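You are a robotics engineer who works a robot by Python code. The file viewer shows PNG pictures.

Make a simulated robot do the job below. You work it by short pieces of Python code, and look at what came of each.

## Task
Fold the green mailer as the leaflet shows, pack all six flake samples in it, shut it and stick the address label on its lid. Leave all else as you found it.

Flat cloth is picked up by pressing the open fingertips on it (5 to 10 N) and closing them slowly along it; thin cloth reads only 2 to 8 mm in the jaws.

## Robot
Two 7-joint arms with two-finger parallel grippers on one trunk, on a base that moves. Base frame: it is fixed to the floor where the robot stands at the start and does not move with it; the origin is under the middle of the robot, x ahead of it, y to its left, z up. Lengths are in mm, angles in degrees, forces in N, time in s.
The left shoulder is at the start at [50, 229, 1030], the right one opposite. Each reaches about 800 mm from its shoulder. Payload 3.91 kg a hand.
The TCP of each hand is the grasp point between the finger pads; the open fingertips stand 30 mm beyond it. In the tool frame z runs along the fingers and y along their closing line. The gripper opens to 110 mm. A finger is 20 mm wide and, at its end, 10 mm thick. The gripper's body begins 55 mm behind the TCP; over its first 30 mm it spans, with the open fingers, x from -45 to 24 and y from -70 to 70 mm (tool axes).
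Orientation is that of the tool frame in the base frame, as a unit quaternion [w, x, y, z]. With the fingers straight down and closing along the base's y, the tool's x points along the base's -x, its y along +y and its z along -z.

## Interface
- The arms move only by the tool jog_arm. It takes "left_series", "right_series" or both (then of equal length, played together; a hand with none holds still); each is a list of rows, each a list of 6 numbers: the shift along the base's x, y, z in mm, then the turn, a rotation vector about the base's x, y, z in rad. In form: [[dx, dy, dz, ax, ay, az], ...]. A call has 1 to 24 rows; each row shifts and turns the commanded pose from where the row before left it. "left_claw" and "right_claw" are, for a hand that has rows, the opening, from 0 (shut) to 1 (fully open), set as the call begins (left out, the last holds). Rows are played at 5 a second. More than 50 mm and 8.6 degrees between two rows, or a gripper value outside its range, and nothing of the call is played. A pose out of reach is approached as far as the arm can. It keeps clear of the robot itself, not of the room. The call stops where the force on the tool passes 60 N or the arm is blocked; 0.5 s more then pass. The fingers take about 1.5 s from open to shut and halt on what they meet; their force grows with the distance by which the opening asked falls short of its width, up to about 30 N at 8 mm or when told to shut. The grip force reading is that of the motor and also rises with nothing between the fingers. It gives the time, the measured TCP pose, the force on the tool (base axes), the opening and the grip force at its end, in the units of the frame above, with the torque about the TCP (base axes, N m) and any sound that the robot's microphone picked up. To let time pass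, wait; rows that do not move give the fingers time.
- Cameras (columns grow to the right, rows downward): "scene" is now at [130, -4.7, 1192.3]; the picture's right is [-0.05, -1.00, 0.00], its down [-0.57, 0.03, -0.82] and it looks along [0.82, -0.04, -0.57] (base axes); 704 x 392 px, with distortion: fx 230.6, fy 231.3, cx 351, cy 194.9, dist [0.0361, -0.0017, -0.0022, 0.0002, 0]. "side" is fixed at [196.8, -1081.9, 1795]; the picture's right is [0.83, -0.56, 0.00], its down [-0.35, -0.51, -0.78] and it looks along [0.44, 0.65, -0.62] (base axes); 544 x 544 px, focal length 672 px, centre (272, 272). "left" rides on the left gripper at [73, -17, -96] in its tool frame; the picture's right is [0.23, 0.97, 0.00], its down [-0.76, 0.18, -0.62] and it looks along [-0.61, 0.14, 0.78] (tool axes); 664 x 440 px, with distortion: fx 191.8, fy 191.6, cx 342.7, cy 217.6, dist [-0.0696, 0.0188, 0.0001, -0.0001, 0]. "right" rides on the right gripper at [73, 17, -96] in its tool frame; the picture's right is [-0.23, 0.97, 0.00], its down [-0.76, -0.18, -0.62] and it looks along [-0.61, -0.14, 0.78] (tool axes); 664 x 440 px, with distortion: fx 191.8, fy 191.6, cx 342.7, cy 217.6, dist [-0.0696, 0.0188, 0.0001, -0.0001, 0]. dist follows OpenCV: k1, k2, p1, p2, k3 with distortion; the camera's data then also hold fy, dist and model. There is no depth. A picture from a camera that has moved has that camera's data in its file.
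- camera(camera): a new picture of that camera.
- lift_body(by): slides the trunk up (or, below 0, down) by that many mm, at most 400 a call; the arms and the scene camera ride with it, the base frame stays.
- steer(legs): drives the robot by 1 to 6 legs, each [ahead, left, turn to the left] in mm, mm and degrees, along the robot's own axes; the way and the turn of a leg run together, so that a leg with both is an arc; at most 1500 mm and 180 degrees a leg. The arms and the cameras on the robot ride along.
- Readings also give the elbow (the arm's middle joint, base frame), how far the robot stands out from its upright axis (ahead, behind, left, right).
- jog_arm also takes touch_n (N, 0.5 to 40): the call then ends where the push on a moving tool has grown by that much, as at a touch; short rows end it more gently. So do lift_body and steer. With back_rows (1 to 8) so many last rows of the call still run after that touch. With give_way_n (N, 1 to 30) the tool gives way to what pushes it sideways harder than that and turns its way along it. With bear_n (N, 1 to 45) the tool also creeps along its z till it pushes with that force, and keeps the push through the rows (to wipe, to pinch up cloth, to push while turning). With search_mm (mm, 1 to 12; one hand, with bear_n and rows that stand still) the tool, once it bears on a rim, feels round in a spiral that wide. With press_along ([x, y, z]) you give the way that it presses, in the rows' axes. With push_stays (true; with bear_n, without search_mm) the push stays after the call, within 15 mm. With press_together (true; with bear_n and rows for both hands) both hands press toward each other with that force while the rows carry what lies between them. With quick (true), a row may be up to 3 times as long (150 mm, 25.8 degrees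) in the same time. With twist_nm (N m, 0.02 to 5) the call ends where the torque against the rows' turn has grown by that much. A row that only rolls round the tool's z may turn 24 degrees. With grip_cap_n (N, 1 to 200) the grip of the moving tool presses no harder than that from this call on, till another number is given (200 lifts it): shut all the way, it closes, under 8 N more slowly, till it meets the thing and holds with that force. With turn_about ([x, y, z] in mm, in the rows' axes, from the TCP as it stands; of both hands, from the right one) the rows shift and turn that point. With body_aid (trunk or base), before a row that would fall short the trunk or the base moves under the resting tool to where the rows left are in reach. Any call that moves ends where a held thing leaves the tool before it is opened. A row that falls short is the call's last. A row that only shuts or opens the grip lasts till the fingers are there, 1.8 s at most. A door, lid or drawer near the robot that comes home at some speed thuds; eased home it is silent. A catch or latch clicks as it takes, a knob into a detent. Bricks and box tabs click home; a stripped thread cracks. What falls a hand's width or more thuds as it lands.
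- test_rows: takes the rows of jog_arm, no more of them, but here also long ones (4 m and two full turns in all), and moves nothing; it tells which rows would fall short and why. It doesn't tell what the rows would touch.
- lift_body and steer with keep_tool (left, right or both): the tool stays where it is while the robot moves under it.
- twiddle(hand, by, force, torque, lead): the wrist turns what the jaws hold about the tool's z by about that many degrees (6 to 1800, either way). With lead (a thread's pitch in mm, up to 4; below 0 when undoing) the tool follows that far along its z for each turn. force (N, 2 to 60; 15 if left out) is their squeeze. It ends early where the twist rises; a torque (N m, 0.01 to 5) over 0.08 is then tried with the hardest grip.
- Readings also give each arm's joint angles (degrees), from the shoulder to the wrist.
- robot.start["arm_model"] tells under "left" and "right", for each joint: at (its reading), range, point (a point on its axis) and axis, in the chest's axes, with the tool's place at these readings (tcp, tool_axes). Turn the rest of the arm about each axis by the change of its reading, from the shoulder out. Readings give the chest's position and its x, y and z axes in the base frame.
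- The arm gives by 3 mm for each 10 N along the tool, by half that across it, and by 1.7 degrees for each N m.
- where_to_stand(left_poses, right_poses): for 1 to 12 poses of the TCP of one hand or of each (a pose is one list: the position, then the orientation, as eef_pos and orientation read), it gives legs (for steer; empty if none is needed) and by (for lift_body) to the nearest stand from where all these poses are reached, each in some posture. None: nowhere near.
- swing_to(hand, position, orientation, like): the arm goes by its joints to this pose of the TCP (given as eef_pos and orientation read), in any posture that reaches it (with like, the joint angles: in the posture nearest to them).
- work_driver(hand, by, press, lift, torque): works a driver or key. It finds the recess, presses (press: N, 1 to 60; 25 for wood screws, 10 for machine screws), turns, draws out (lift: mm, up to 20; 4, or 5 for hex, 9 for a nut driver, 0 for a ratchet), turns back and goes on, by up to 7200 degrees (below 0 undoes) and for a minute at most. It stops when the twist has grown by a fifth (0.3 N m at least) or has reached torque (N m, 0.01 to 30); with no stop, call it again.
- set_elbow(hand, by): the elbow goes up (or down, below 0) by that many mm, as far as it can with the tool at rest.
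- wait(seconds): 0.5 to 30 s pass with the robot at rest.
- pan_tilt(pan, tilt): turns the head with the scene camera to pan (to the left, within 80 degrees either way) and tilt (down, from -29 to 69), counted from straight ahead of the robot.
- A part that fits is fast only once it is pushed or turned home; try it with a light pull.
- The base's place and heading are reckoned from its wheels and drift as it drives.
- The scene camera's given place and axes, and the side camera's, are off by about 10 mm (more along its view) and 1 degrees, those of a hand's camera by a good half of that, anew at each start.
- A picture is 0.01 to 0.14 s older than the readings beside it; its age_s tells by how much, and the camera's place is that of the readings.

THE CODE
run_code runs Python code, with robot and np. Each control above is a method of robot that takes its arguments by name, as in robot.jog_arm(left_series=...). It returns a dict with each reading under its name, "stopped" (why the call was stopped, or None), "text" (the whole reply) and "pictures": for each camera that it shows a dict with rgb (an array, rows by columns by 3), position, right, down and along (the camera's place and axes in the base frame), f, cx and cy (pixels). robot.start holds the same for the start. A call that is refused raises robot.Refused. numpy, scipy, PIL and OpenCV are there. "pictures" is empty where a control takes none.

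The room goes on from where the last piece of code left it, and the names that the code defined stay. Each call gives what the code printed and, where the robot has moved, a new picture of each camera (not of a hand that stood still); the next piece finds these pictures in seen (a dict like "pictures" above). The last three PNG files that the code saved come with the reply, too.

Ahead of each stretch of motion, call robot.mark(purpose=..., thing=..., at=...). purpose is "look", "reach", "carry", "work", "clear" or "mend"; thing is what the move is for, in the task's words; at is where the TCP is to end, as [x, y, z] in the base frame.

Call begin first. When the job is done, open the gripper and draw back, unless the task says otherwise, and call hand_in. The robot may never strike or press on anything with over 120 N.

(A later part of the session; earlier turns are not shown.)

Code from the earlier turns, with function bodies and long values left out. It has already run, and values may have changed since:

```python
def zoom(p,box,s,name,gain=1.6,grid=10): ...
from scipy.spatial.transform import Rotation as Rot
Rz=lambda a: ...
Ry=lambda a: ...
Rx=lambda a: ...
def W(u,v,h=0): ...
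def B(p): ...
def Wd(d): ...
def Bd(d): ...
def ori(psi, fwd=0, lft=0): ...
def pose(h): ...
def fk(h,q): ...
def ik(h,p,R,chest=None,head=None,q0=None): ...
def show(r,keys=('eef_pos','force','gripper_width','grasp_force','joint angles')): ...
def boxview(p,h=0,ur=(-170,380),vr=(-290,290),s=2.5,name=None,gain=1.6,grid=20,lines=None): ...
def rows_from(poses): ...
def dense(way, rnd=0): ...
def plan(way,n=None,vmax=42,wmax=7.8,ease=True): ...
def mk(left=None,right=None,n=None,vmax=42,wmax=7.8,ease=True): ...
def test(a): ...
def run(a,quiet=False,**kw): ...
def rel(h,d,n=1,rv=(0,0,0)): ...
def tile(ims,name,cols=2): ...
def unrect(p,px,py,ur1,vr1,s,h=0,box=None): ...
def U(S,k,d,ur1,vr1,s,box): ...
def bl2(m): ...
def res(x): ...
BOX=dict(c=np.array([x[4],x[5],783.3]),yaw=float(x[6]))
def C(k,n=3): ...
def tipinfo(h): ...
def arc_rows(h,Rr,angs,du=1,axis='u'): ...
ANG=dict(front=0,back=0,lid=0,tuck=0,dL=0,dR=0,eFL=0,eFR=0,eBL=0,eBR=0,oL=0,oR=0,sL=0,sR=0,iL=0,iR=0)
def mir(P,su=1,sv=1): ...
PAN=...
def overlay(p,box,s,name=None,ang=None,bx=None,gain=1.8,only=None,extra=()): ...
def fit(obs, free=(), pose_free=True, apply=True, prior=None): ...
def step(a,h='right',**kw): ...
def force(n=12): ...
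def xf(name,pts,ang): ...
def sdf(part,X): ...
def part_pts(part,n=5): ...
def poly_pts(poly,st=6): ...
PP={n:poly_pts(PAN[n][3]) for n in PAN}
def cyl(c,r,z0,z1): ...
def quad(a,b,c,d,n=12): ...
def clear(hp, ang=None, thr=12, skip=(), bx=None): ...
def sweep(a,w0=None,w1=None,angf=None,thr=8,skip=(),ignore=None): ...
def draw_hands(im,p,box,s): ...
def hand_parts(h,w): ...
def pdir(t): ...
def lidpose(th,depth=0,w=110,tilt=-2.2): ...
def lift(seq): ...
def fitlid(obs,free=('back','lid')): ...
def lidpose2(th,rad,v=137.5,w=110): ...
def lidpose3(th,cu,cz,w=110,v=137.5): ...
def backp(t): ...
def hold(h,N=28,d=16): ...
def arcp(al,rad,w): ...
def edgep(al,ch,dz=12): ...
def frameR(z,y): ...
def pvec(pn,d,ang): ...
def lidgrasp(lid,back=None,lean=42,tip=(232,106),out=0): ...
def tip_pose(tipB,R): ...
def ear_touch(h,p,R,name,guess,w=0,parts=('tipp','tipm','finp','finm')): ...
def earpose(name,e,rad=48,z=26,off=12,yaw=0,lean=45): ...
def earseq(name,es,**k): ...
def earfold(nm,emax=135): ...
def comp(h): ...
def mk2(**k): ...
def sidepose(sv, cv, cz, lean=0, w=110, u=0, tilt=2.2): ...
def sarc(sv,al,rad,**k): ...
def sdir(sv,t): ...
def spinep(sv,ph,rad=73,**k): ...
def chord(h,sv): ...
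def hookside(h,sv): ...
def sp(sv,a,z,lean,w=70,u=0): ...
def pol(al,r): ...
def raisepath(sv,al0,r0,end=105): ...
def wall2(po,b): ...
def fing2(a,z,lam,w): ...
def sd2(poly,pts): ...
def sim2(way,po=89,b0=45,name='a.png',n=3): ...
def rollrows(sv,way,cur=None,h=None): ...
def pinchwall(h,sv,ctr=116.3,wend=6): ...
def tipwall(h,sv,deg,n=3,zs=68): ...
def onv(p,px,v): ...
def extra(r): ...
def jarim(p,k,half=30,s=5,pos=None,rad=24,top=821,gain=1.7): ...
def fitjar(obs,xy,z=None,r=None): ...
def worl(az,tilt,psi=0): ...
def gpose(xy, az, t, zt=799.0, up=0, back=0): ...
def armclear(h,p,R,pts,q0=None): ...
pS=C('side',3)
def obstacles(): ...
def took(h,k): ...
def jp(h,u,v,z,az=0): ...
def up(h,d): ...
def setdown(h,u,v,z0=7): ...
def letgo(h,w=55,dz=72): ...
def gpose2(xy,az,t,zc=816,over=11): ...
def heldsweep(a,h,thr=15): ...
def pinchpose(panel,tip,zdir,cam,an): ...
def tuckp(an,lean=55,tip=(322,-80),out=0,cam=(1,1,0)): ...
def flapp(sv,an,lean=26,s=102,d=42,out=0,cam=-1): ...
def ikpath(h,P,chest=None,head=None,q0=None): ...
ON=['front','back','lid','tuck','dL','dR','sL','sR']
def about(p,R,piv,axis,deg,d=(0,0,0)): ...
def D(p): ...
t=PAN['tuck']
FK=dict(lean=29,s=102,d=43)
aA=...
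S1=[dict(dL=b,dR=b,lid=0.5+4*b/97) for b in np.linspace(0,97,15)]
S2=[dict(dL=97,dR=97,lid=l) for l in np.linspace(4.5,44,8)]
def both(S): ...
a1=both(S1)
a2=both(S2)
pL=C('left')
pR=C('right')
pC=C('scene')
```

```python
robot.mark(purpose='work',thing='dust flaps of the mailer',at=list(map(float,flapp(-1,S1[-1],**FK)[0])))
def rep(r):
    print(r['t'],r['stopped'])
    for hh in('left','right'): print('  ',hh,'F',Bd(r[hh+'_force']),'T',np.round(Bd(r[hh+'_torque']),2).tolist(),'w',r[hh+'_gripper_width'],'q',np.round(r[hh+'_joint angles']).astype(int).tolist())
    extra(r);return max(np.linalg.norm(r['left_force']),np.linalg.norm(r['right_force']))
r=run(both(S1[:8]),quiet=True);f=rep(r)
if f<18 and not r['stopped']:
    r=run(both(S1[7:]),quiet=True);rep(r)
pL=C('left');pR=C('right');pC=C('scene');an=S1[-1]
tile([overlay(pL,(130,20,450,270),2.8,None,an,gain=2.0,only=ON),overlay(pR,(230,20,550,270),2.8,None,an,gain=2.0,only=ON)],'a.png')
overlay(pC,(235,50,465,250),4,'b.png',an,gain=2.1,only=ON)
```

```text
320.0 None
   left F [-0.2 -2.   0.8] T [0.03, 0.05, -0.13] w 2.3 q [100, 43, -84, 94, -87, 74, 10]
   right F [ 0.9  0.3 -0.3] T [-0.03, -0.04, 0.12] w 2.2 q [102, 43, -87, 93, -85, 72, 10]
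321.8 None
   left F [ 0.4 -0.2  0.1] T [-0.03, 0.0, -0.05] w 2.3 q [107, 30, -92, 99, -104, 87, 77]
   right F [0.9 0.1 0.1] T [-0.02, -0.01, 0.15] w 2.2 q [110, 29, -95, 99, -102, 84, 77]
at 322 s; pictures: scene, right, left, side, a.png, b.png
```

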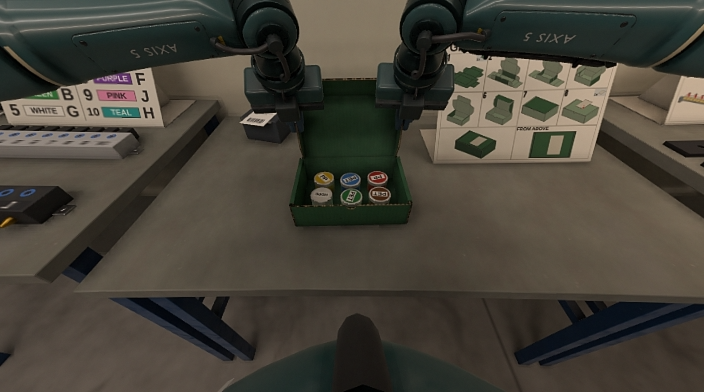

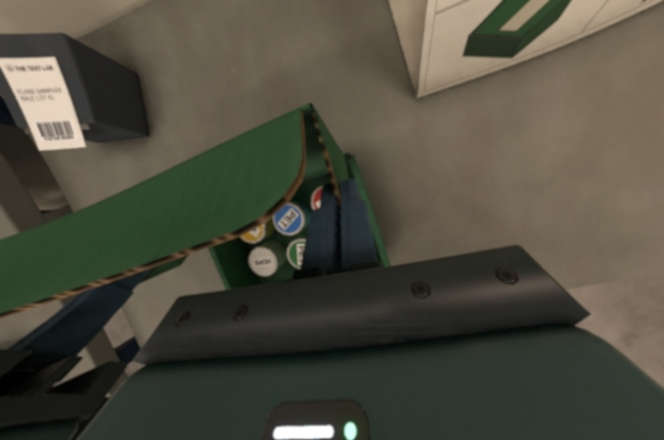

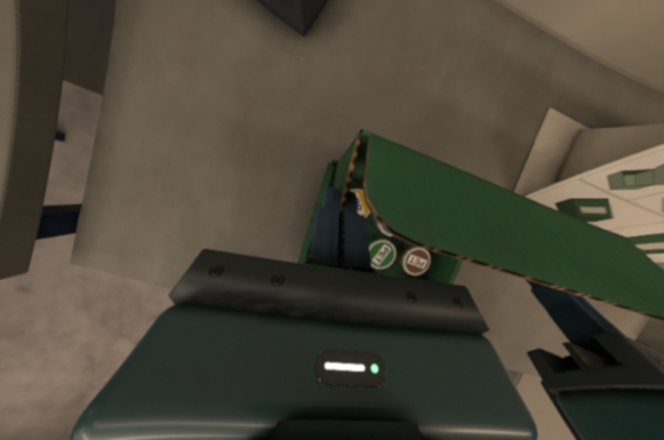

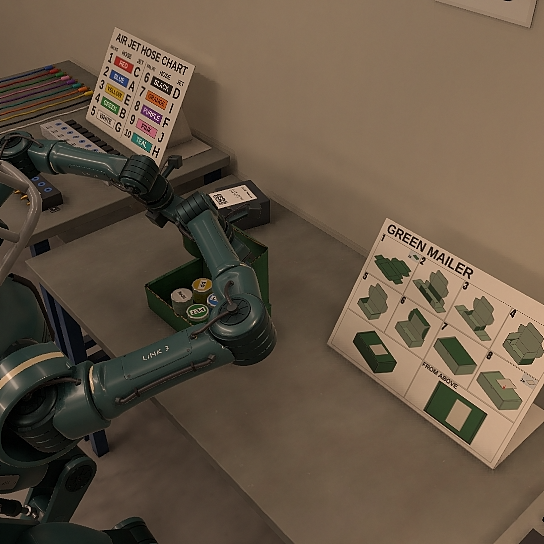

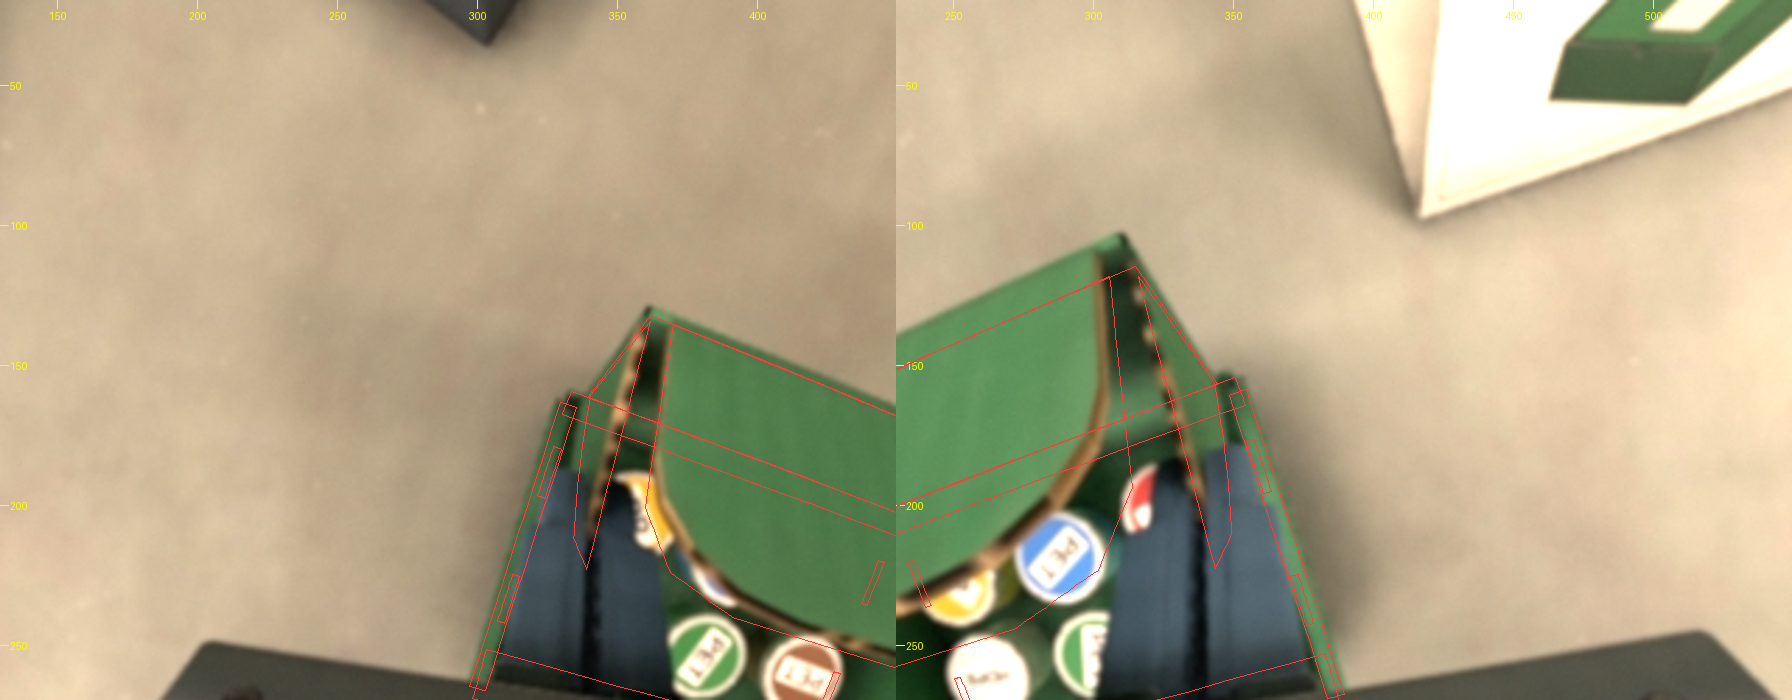

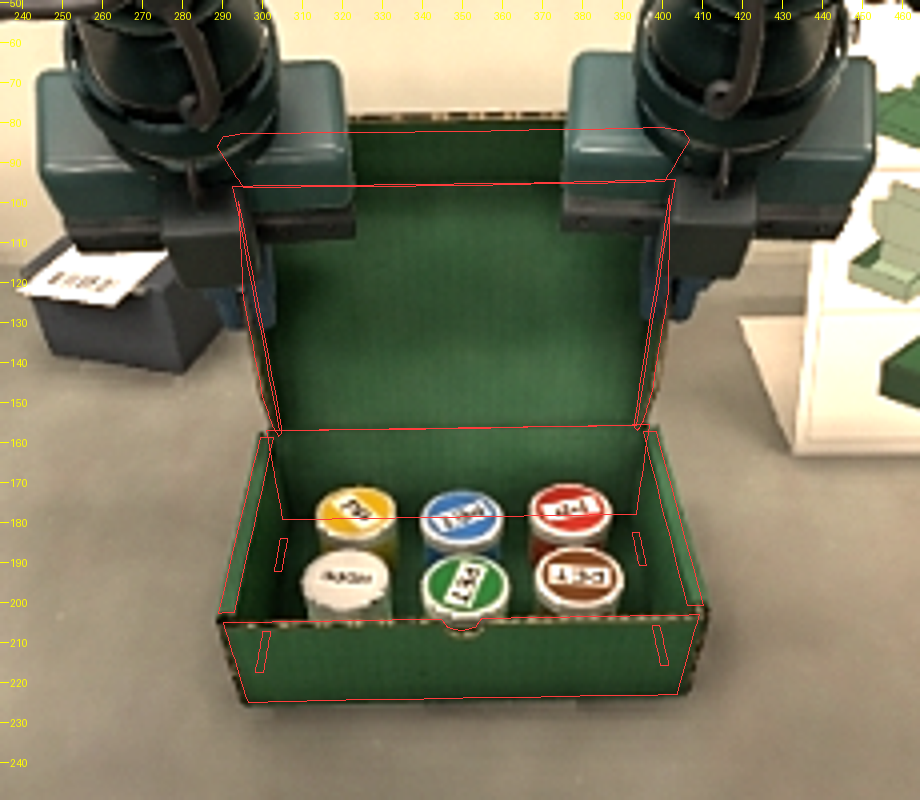

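```python
ANG.update(dL=97,dR=97,lid=4.5,tuck=43)
robot.mark(purpose='work',thing='lid of the mailer',at=list(map(float,flapp(-1,S2[-1],**FK)[0])))
r=run(both(S2[:5]),quiet=True);f=rep(r)
if f<15 and not r['stopped']:
    r=run(both(S2[4:]),quiet=True);rep(r)
pL=C('left');pR=C('right');pC=C('scene');pS=C('side');an=S2[-1]
tile([overlay(pL,(230,60,450,270),4,None,an,gain=2.4,only=ON),overlay(pR,(230,60,450,270),4,None,an,gain=2.4,only=ON)],'a.png')
tile([overlay(pC,(255,90,445,250),4.5,None,an,gain=2.1,only=ON),zoom(pS,(130,190,300,380),4,None,2.0)],'b.png')
```

```text
323.1 None
   left F [ 0.5 -1.3  0.2] T [0.06, 0.1, -0.09] w 2.3 q [105, 35, -100, 125, -134, 87, 101]
   right F [ 1.4  0.4 -0.1] T [0.01, -0.05, 0.15] w 2.2 q [109, 34, -104, 124, -132, 84, 103]
324.2 None
   left F [ 1.4 -1.1  2.3] T [0.16, 0.03, -0.09] w 2.3 q [99, 32, -112, 133, -162, 96, 116]
   right F [-0.8  1.1 -0.9] T [-0.04, -0.05, 0.1] w 2.2 q [103, 30, -115, 132, -160, 95, 119]
at 324 s; pictures: scene, right, left, side, a.png, b.png
```

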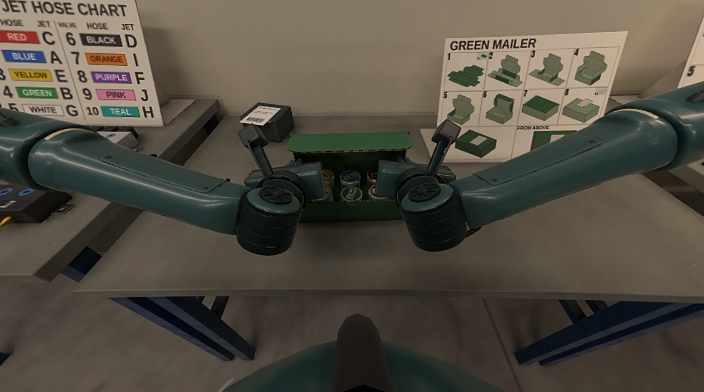

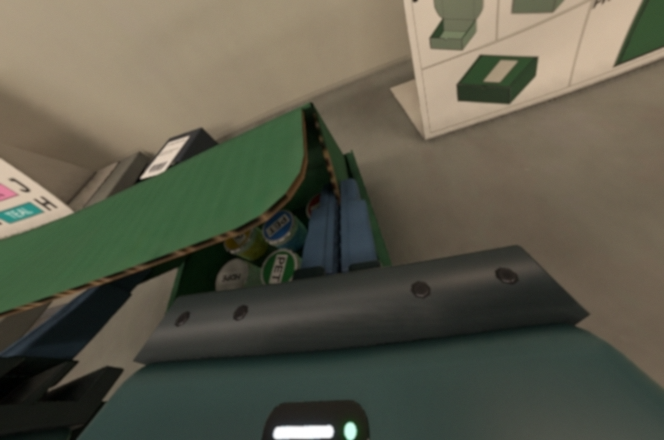

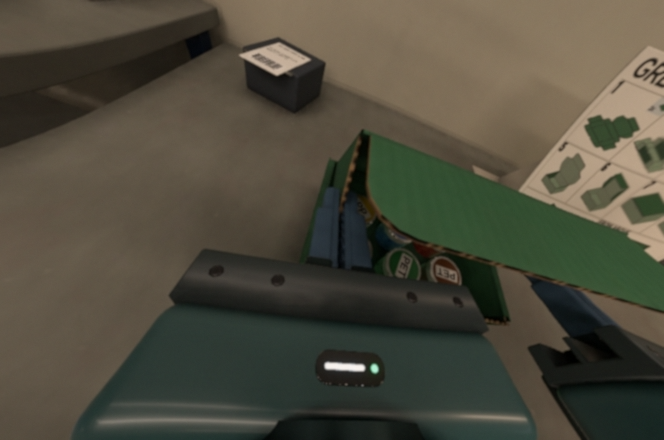

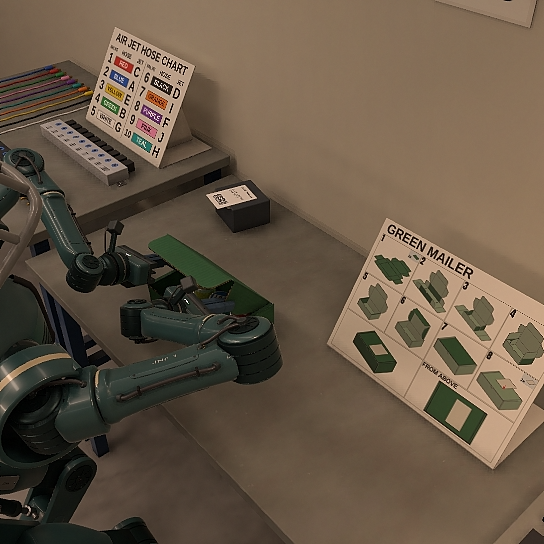

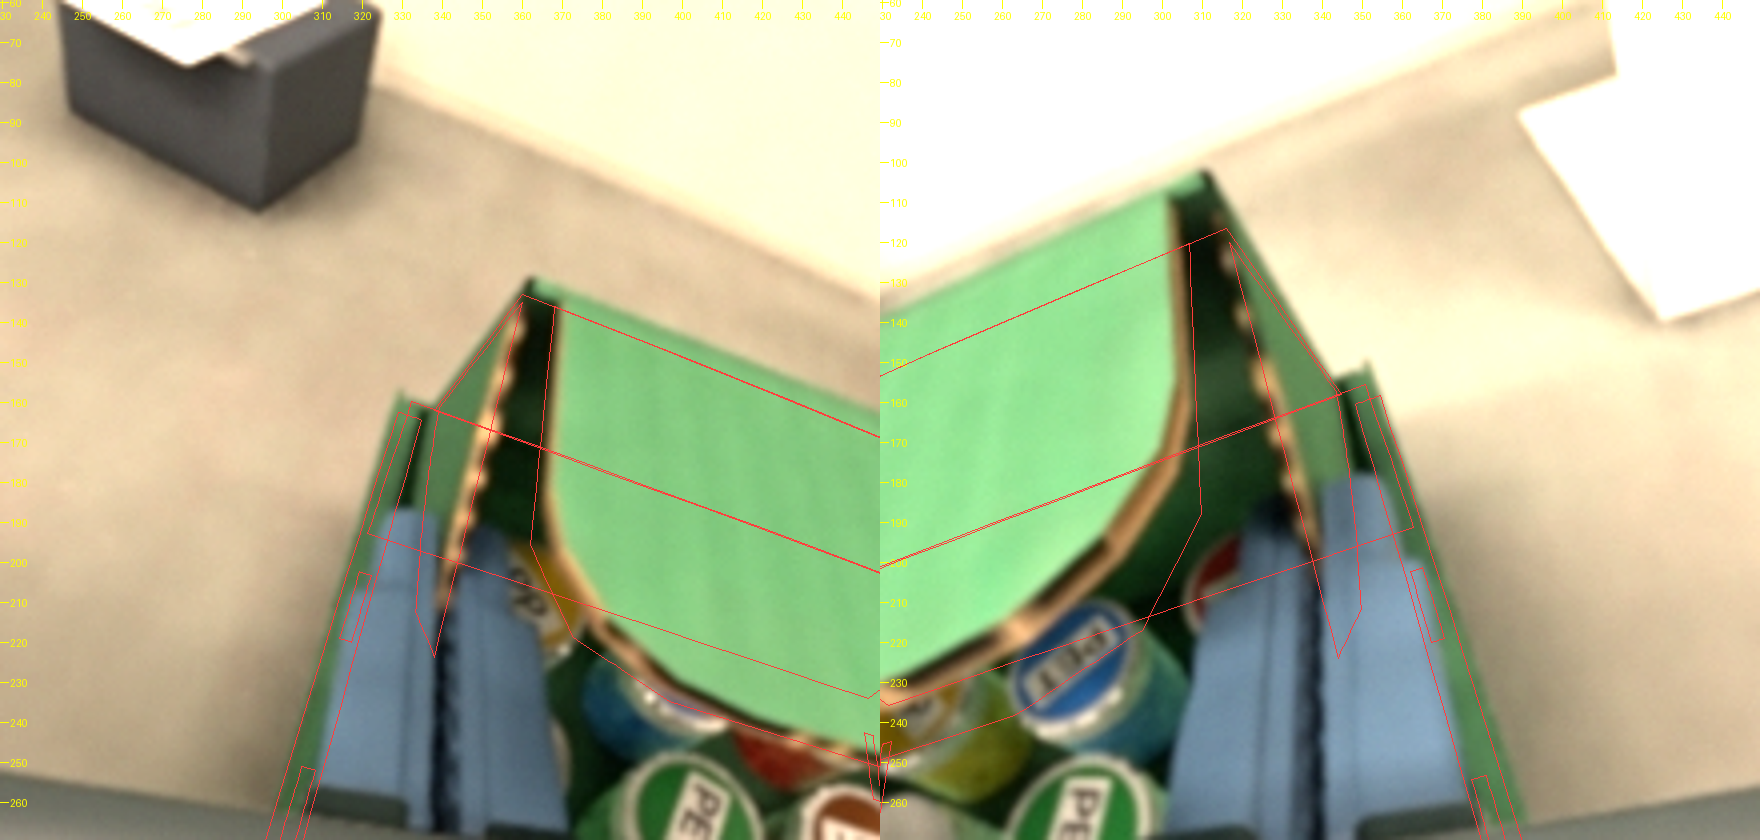

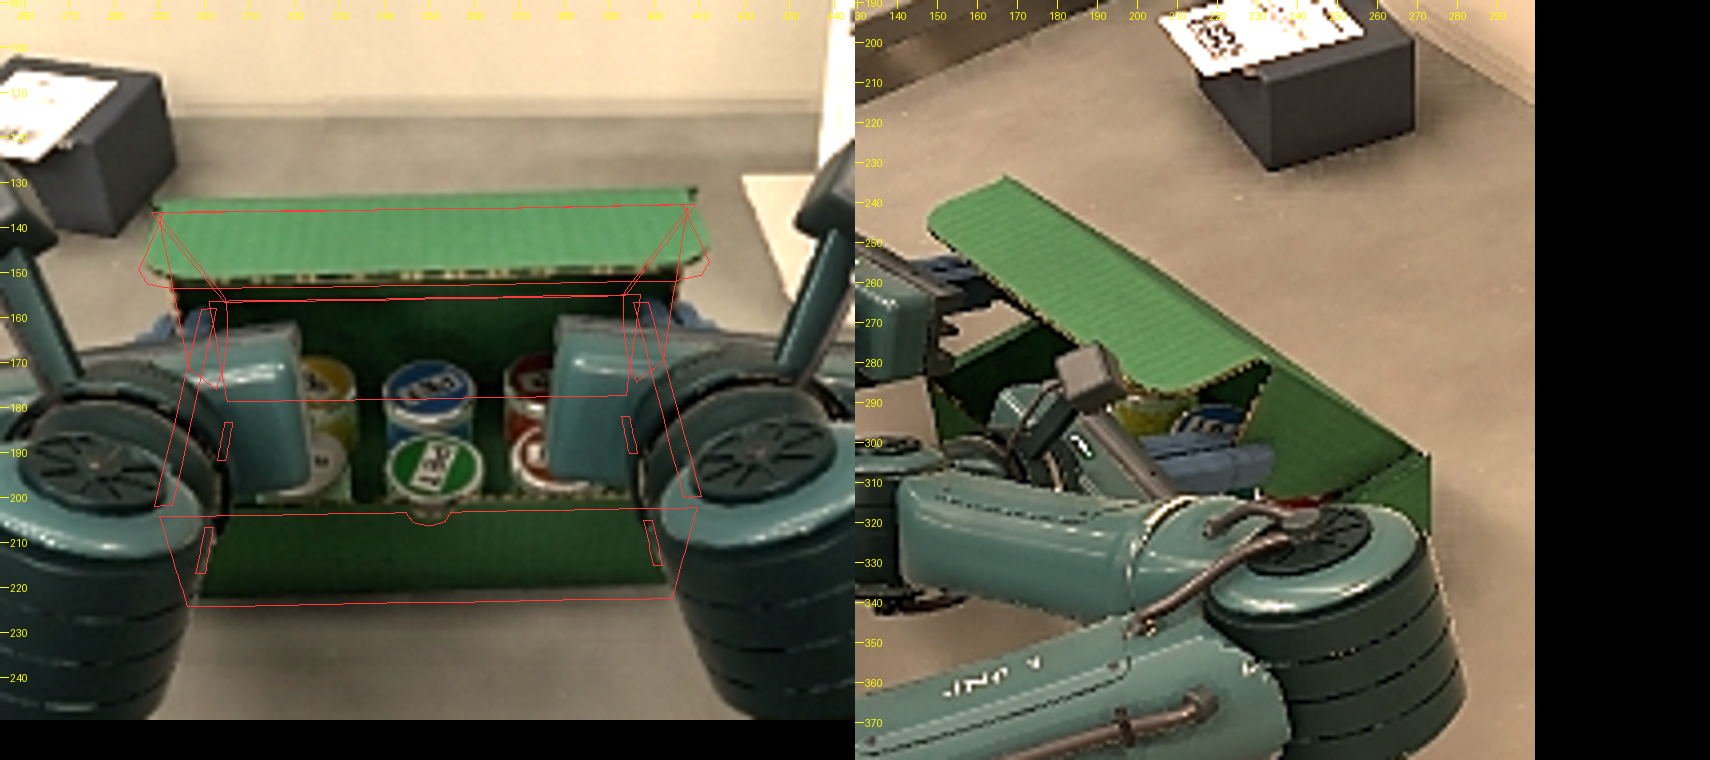

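```python
ANG.update(lid=44)
obs=[(pC,'lid',(295,110,-2),(288.5,134.3)),(pC,'lid',(295,-110,-2),(409,131.3)),(pC,'tuck',((358.5,90),(358.5,-90)),(310,150.8)),(pC,'tuck',((358.5,90),(358.5,-90)),(390,149.2)),
(pC,'front',((-145.2,118),(-145.2,10)),(320,200.8)),(pC,'front',((-145.2,-118),(-145.2,-10)),(380,199.6)),(pC,'front',(-135.7,0,-1.5),(349.3,203.3)),(pC,'base',((-79,118,-3),(-79,-118,-3)),(310,221.8)),(pC,'base',((-79,118,-3),(-79,-118,-3)),(395,219.8)),
(pL,'lid',(295,110,-2.5),(362,129)),(pR,'lid',(295,-110,-2.5),(311,102)),(pL,'oL',(77,189.5,-2.5),(329.5,157)),(pR,'oR',(77,-189.5,-2.5),(351.5,149.5))]
fit(obs,('lid','tuck','back'))
tile([overlay(pC,(255,90,445,250),4.5,None,gain=2.1,only=ON),overlay(pR,(230,60,450,270),3.4,None,gain=2.4,only=ON)],'a.png')
print(xf('lid',[(146.3,0,-1.2),(295,0,-1.2)],ANG),xf('tuck',[(358.5,0,-1.2)],ANG),xf('front',[(-145.2,50,0)],ANG))
```

```text
shift [9.6 0.5] dyaw 1.47 {'lid': 28.2, 'tuck': 43.4, 'back': 100.2} res [-1.1  0.8  0.2  0.3 -0.4  0.4 -0.1 -0.8  1.3  0.2 -1.2 -0.1  1.4 -1.5
  0.6  0.9 -1.4 -1.  -0.8  0.3]
[[ 65.1   0.   66.7]
 [-27.2   0.  183.3]] [[-90.    0.  192.4]] [[-79.7  50.   66.7]]
at 324 s; pictures: a.png
```

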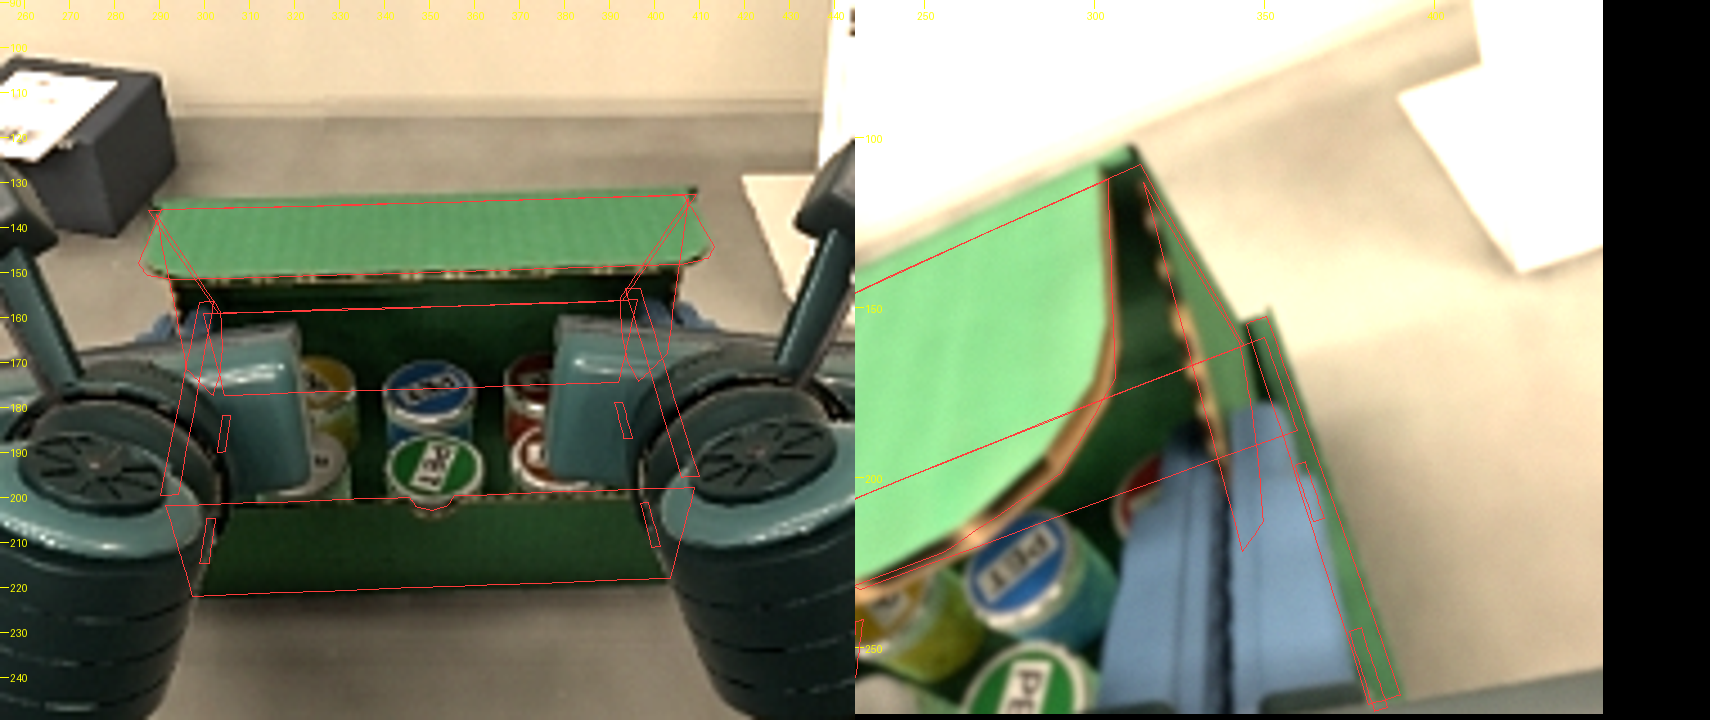

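```python
BOX['c']=W(-4,0,0);BOX['yaw']-=1.0;ANG.update(back=90.5,lid=40)
fit(obs,('lid','tuck'))
tile([overlay(pC,(255,90,445,250),4.5,None,gain=2.1,only=ON),overlay(pR,(230,60,450,270),3.4,None,gain=2.4,only=ON)],'a.png')
print(xf('lid',[(146.3,0,-1.2),(295,0,-1.2)],ANG),xf('tuck',[(358.5,0,-1.2)],ANG),xf('front',[(-145.2,50,0)],ANG),BOX)
for hh,sv_ in(('left',1),('right',-1)):
    p,R=pose(hh);q=flapp(sv_,{},**FK);print(hh,Bd(p-q[0]),np.degrees(Bd((R*q[1].inv()).as_rotvec()*100))/100)
```

```text
shift [ 3.6 -0. ] dyaw 1.10 {'lid': 40.4, 'tuck': 41.8} res [-0.2  0.6 -0.7  0.1 -0.4  0.4 -0.3 -0.7  1.4  0.3 -1.4 -0.1  0.4 -2.7
  2.   0.8 -1.5 -0.7 -0.8  0.4]
[[ 76.7   0.   67.8]
 [-20.6   0.  180.2]] [[-83.6   0.  188.4]] [[-79.7  50.   66.7]] {'c': array([713.9, -80.7, 783.3]), 'yaw': np.float64(10.060247086935675)}
left [-2.3  1.2  0.4] [ 0.1 -0.4 -1.9]
right [-6.2  1.3  1.8] [-0.  -0.3 -1.1]
at 324 s; pictures: a.png
```

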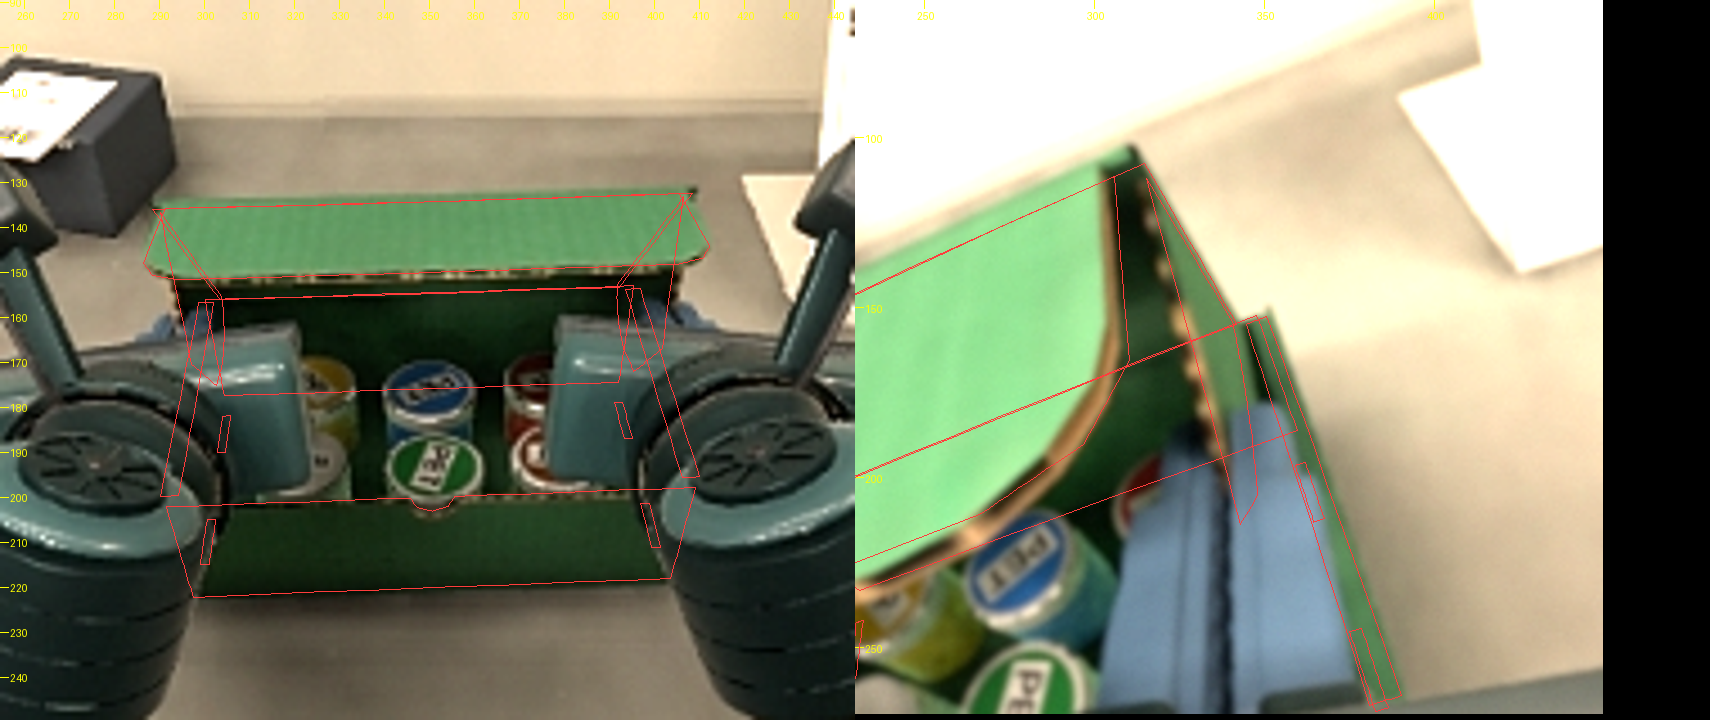

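```python
BOX['yaw']=9.5;BOX['c']=W(-1.5,0,0)
VT=-38
def vpose(u,z,tau=17,w=45,v=None):
    R=ori(-90,tau);return W(u,VT if v is None else v,z)-R.apply([0,-w/2,30]),R
def back_(h,d,extra_=(0,0,0)): p,R=pose(h);return p-R.apply([0,0,d])+Wd(extra_),R
aO=mk(right=[back_('right',18),back_('right',38,(0,-6,2))],vmax=20);sweep(aO,w1={'right':14},thr=8,ignore=lambda hh,pt,o:hh=='l')
p1,R1_=back_('right',38,(0,-6,2))
sl=lambda Ra,Rb,t: Rot.from_rotvec((Rb*Ra.inv()).as_rotvec()*t)*Ra
Rv=vpose(0,0)[1]
way=[(p1,R1_),tip_pose((-72,-150,135),sl(R1_,Rv,.2)),tip_pose((-75,-160,195),sl(R1_,Rv,.55)),tip_pose((-50,-110,228),sl(R1_,Rv,.85)),vpose(-50,215),vpose(-50.5,200)]
aB={'right_series':rows_from(plan(way,None and 0 or plan(way,None,42,7.8,True),42,7.8,True))}
allr={'right_series':aO['right_series']+aB['right_series']};test(allr);sweep(allr,w1={'right':45},thr=20,ignore=lambda hh,pt,o:(hh=='l' and not o.startswith('R.')) or o=='dR')
```

```text
clearance: [(0.7, 'r', 'tipp', 'dR', 'row0'), (1.3, 'r', 'tipm', 'dR', 'row0'), (3.6, 'r', 'finp', 'dR', 'row0'), (3.8, 'r', 'finm', 'dR', 'row0')]
20 rows: right hand would fall short: row 7 (row 7: joint 4 at its end (1 is at the shoulder); short by 14.0 mm and 6.0 degrees; another posture of the arm reaches the last pose; with body_aid the robot looks for a place from which the rows are in reach)
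clearance: [(12.1, 'r', 'tipm', 'tuck', 'row20'), (15.1, 'r', 'body', 'tuck', 'row0')]
at 324 s; pictures: scene, side
```

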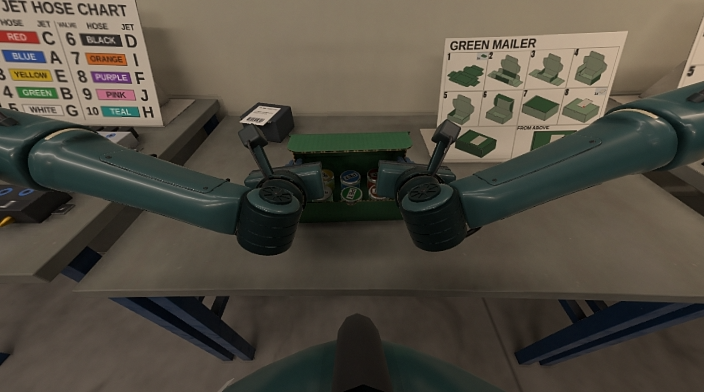

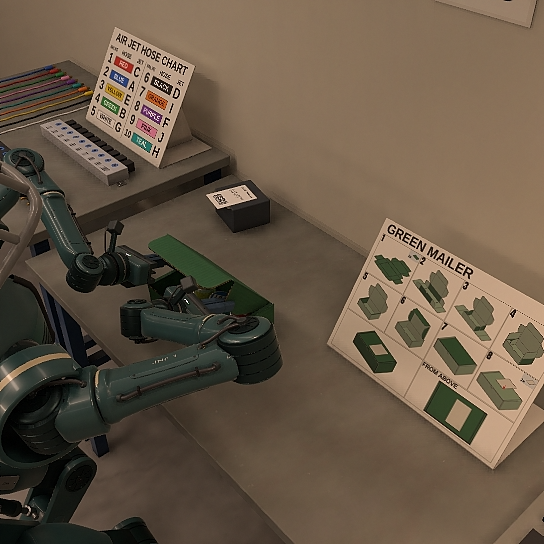

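```python
def chain(way,vmax=42,ease=True):
    return rows_from(plan(way,plan(way,None,vmax,7.8,ease),vmax,7.8,ease))
for mid in ([((-60,-145,120),.18),((-30,-185,155),.42),((-28,-175,215),.68),((-42,-110,232),.9)],[((-55,-150,112),.25),((-15,-195,150),.5),((-20,-180,215),.75),((-42,-110,232),.93)]):
    way=[(p1,R1_)]+[tip_pose(t_,sl(R1_,Rv,f_)) for t_,f_ in mid]+[vpose(-50,215),vpose(-50.5,200)]
    aB={'right_series':chain(way)}
    allr={'right_series':aO['right_series']+aB['right_series']};rr=test(allr);sweep(allr,w1={'right':45},thr=22,ignore=lambda hh,pt,o:(hh=='l' and not o.startswith('R.')))
    if 'every row' in rr['text']: break
```

```text
21 rows: every row is in reach
clearance: [(0.7, 'r', 'tipp', 'dR', 'row0'), (1.3, 'r', 'tipm', 'dR', 'row0'), (3.6, 'r', 'finp', 'dR', 'row0'), (3.8, 'r', 'finm', 'dR', 'row0'), (12.1, 'r', 'tipm', 'tuck', 'row21'), (15.1, 'r', 'body', 'tuck', 'row0')]
at 324 s; pictures: scene, side
```

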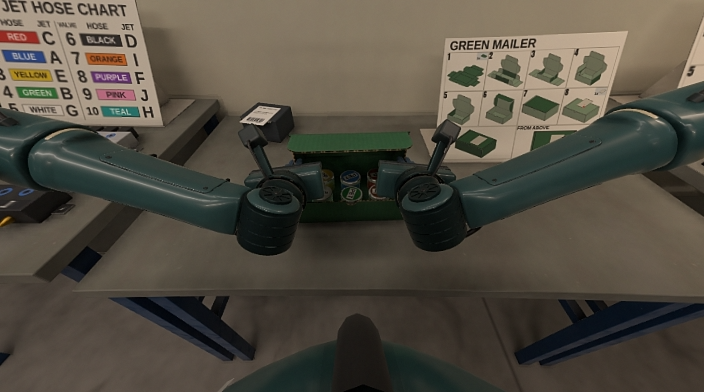

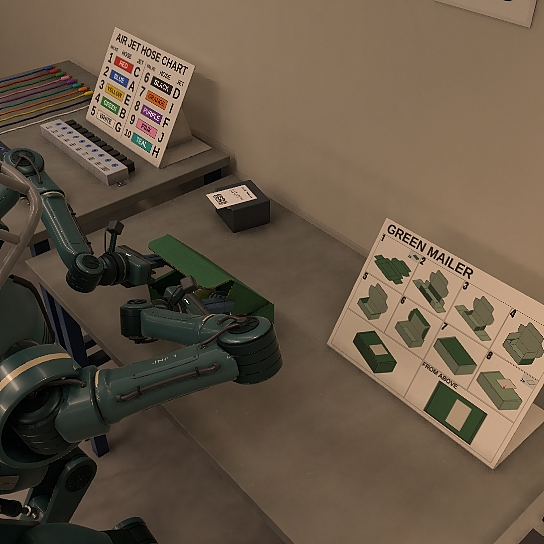

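```python
robot.mark(purpose='clear',thing='right dust flap of the mailer',at=list(map(float,p1)))
r=run({'right_series':[[0]*6]+aO['right_series']},right_claw=22/110,quiet=True);rep(r)
pR=C('right');pS=C('side');pC=C('scene');an=dict(dR=88)
tile([overlay(pR,(250,60,450,270),4,None,an,gain=2.4,only=ON),zoom(pS,(180,250,290,350),8,None,2.2)],'a.png')
```

```text
325.8 None
   left F [ 0.6 -0.9  2.9] T [0.03, -0.17, -0.05] w 2.3 q [99, 32, -112, 133, -163, 97, 116]
   right F [ 0.8  1.  -0.3] T [0.0, 0.01, 0.03] w 21.9 q [107, 29, -116, 140, -156, 101, 124]
at 326 s; pictures: scene, right, side, a.png
```

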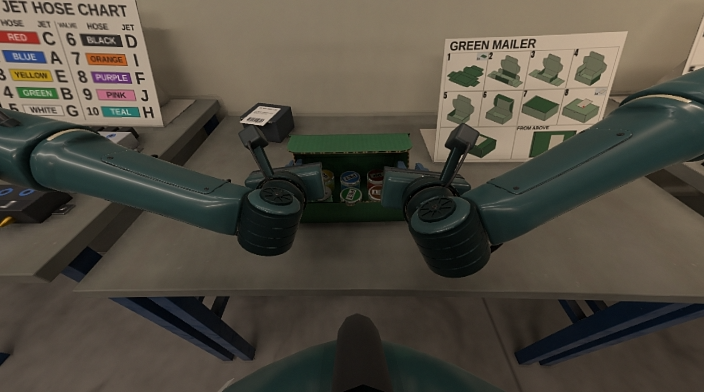

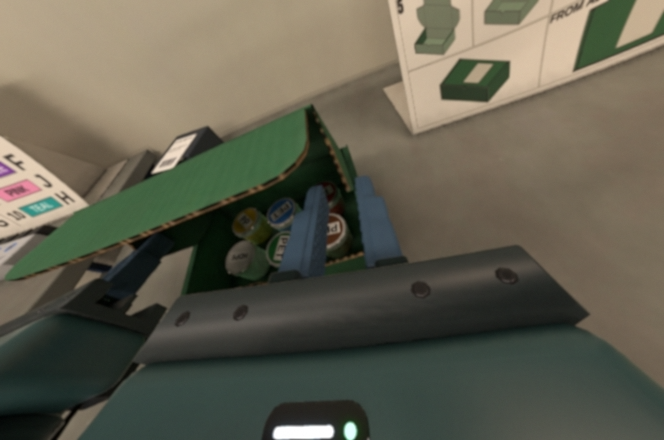

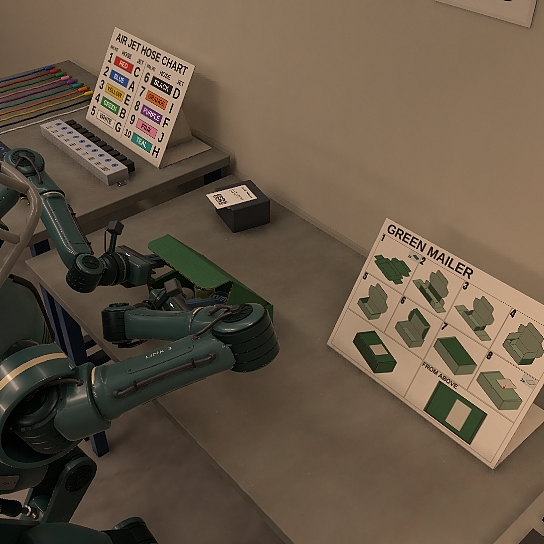

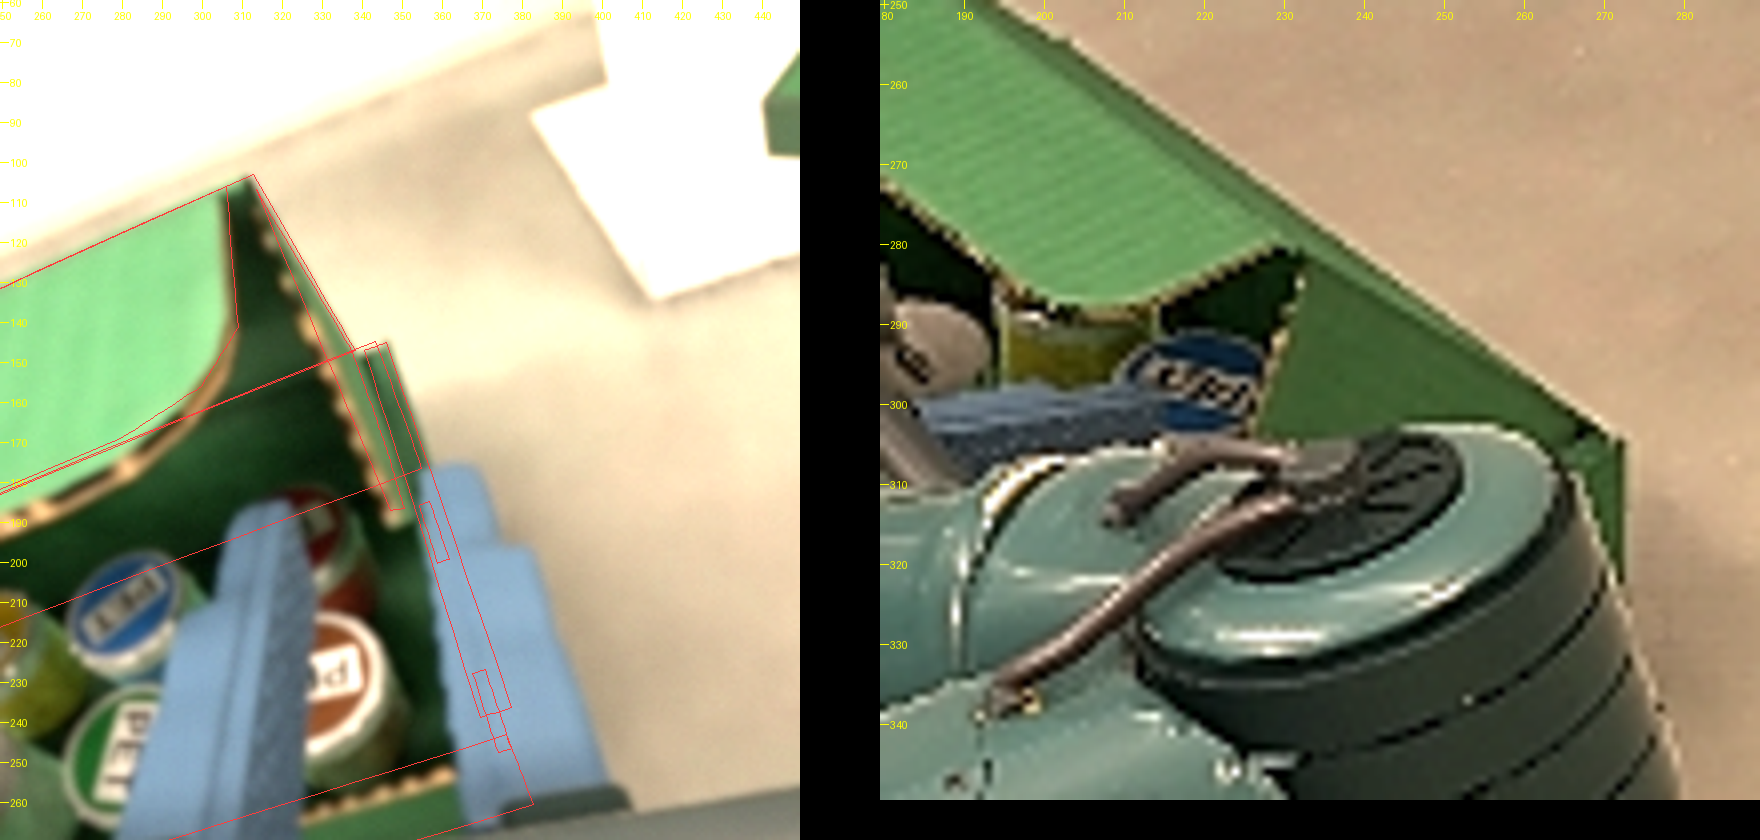

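```python
ANG.update(dR=88)
robot.mark(purpose='reach',thing='tuck flap of the mailer',at=list(map(float,vpose(-50.5,188)[0])))
way[0]=pose('right');aB={'right_series':chain(way)}
r=run(aB,right_claw=45/110,quiet=True);rep(r);print(tipinfo('right'))
pR=C('right');pS=C('side');pC=C('scene');pL=C('left')
tile([overlay(pC,(255,90,445,250),4.5,None,gain=2.1,only=ON),overlay(pR,(150,0,560,300),2.4,None,gain=2.0,only=ON)],'a.png')
zoom(pS,(130,190,300,380),5,'b.png',2.0)
```

```text
329.7 None
   left F [-0.  -0.7  3. ] T [0.09, -0.11, -0.06] w 2.3 q [99, 32, -112, 133, -163, 97, 116]
   right F [-0.5 -0.2 -0.5] T [0.0, 0.02, -0.02] w 45.0 q [130, 17, -112, 91, -67, 76, -24]
[array([-52.6, -38.9, 200.6]), array([ -9.5, -39. , 213.6])]
at 330 s; pictures: scene, right, side, a.png, b.png
```

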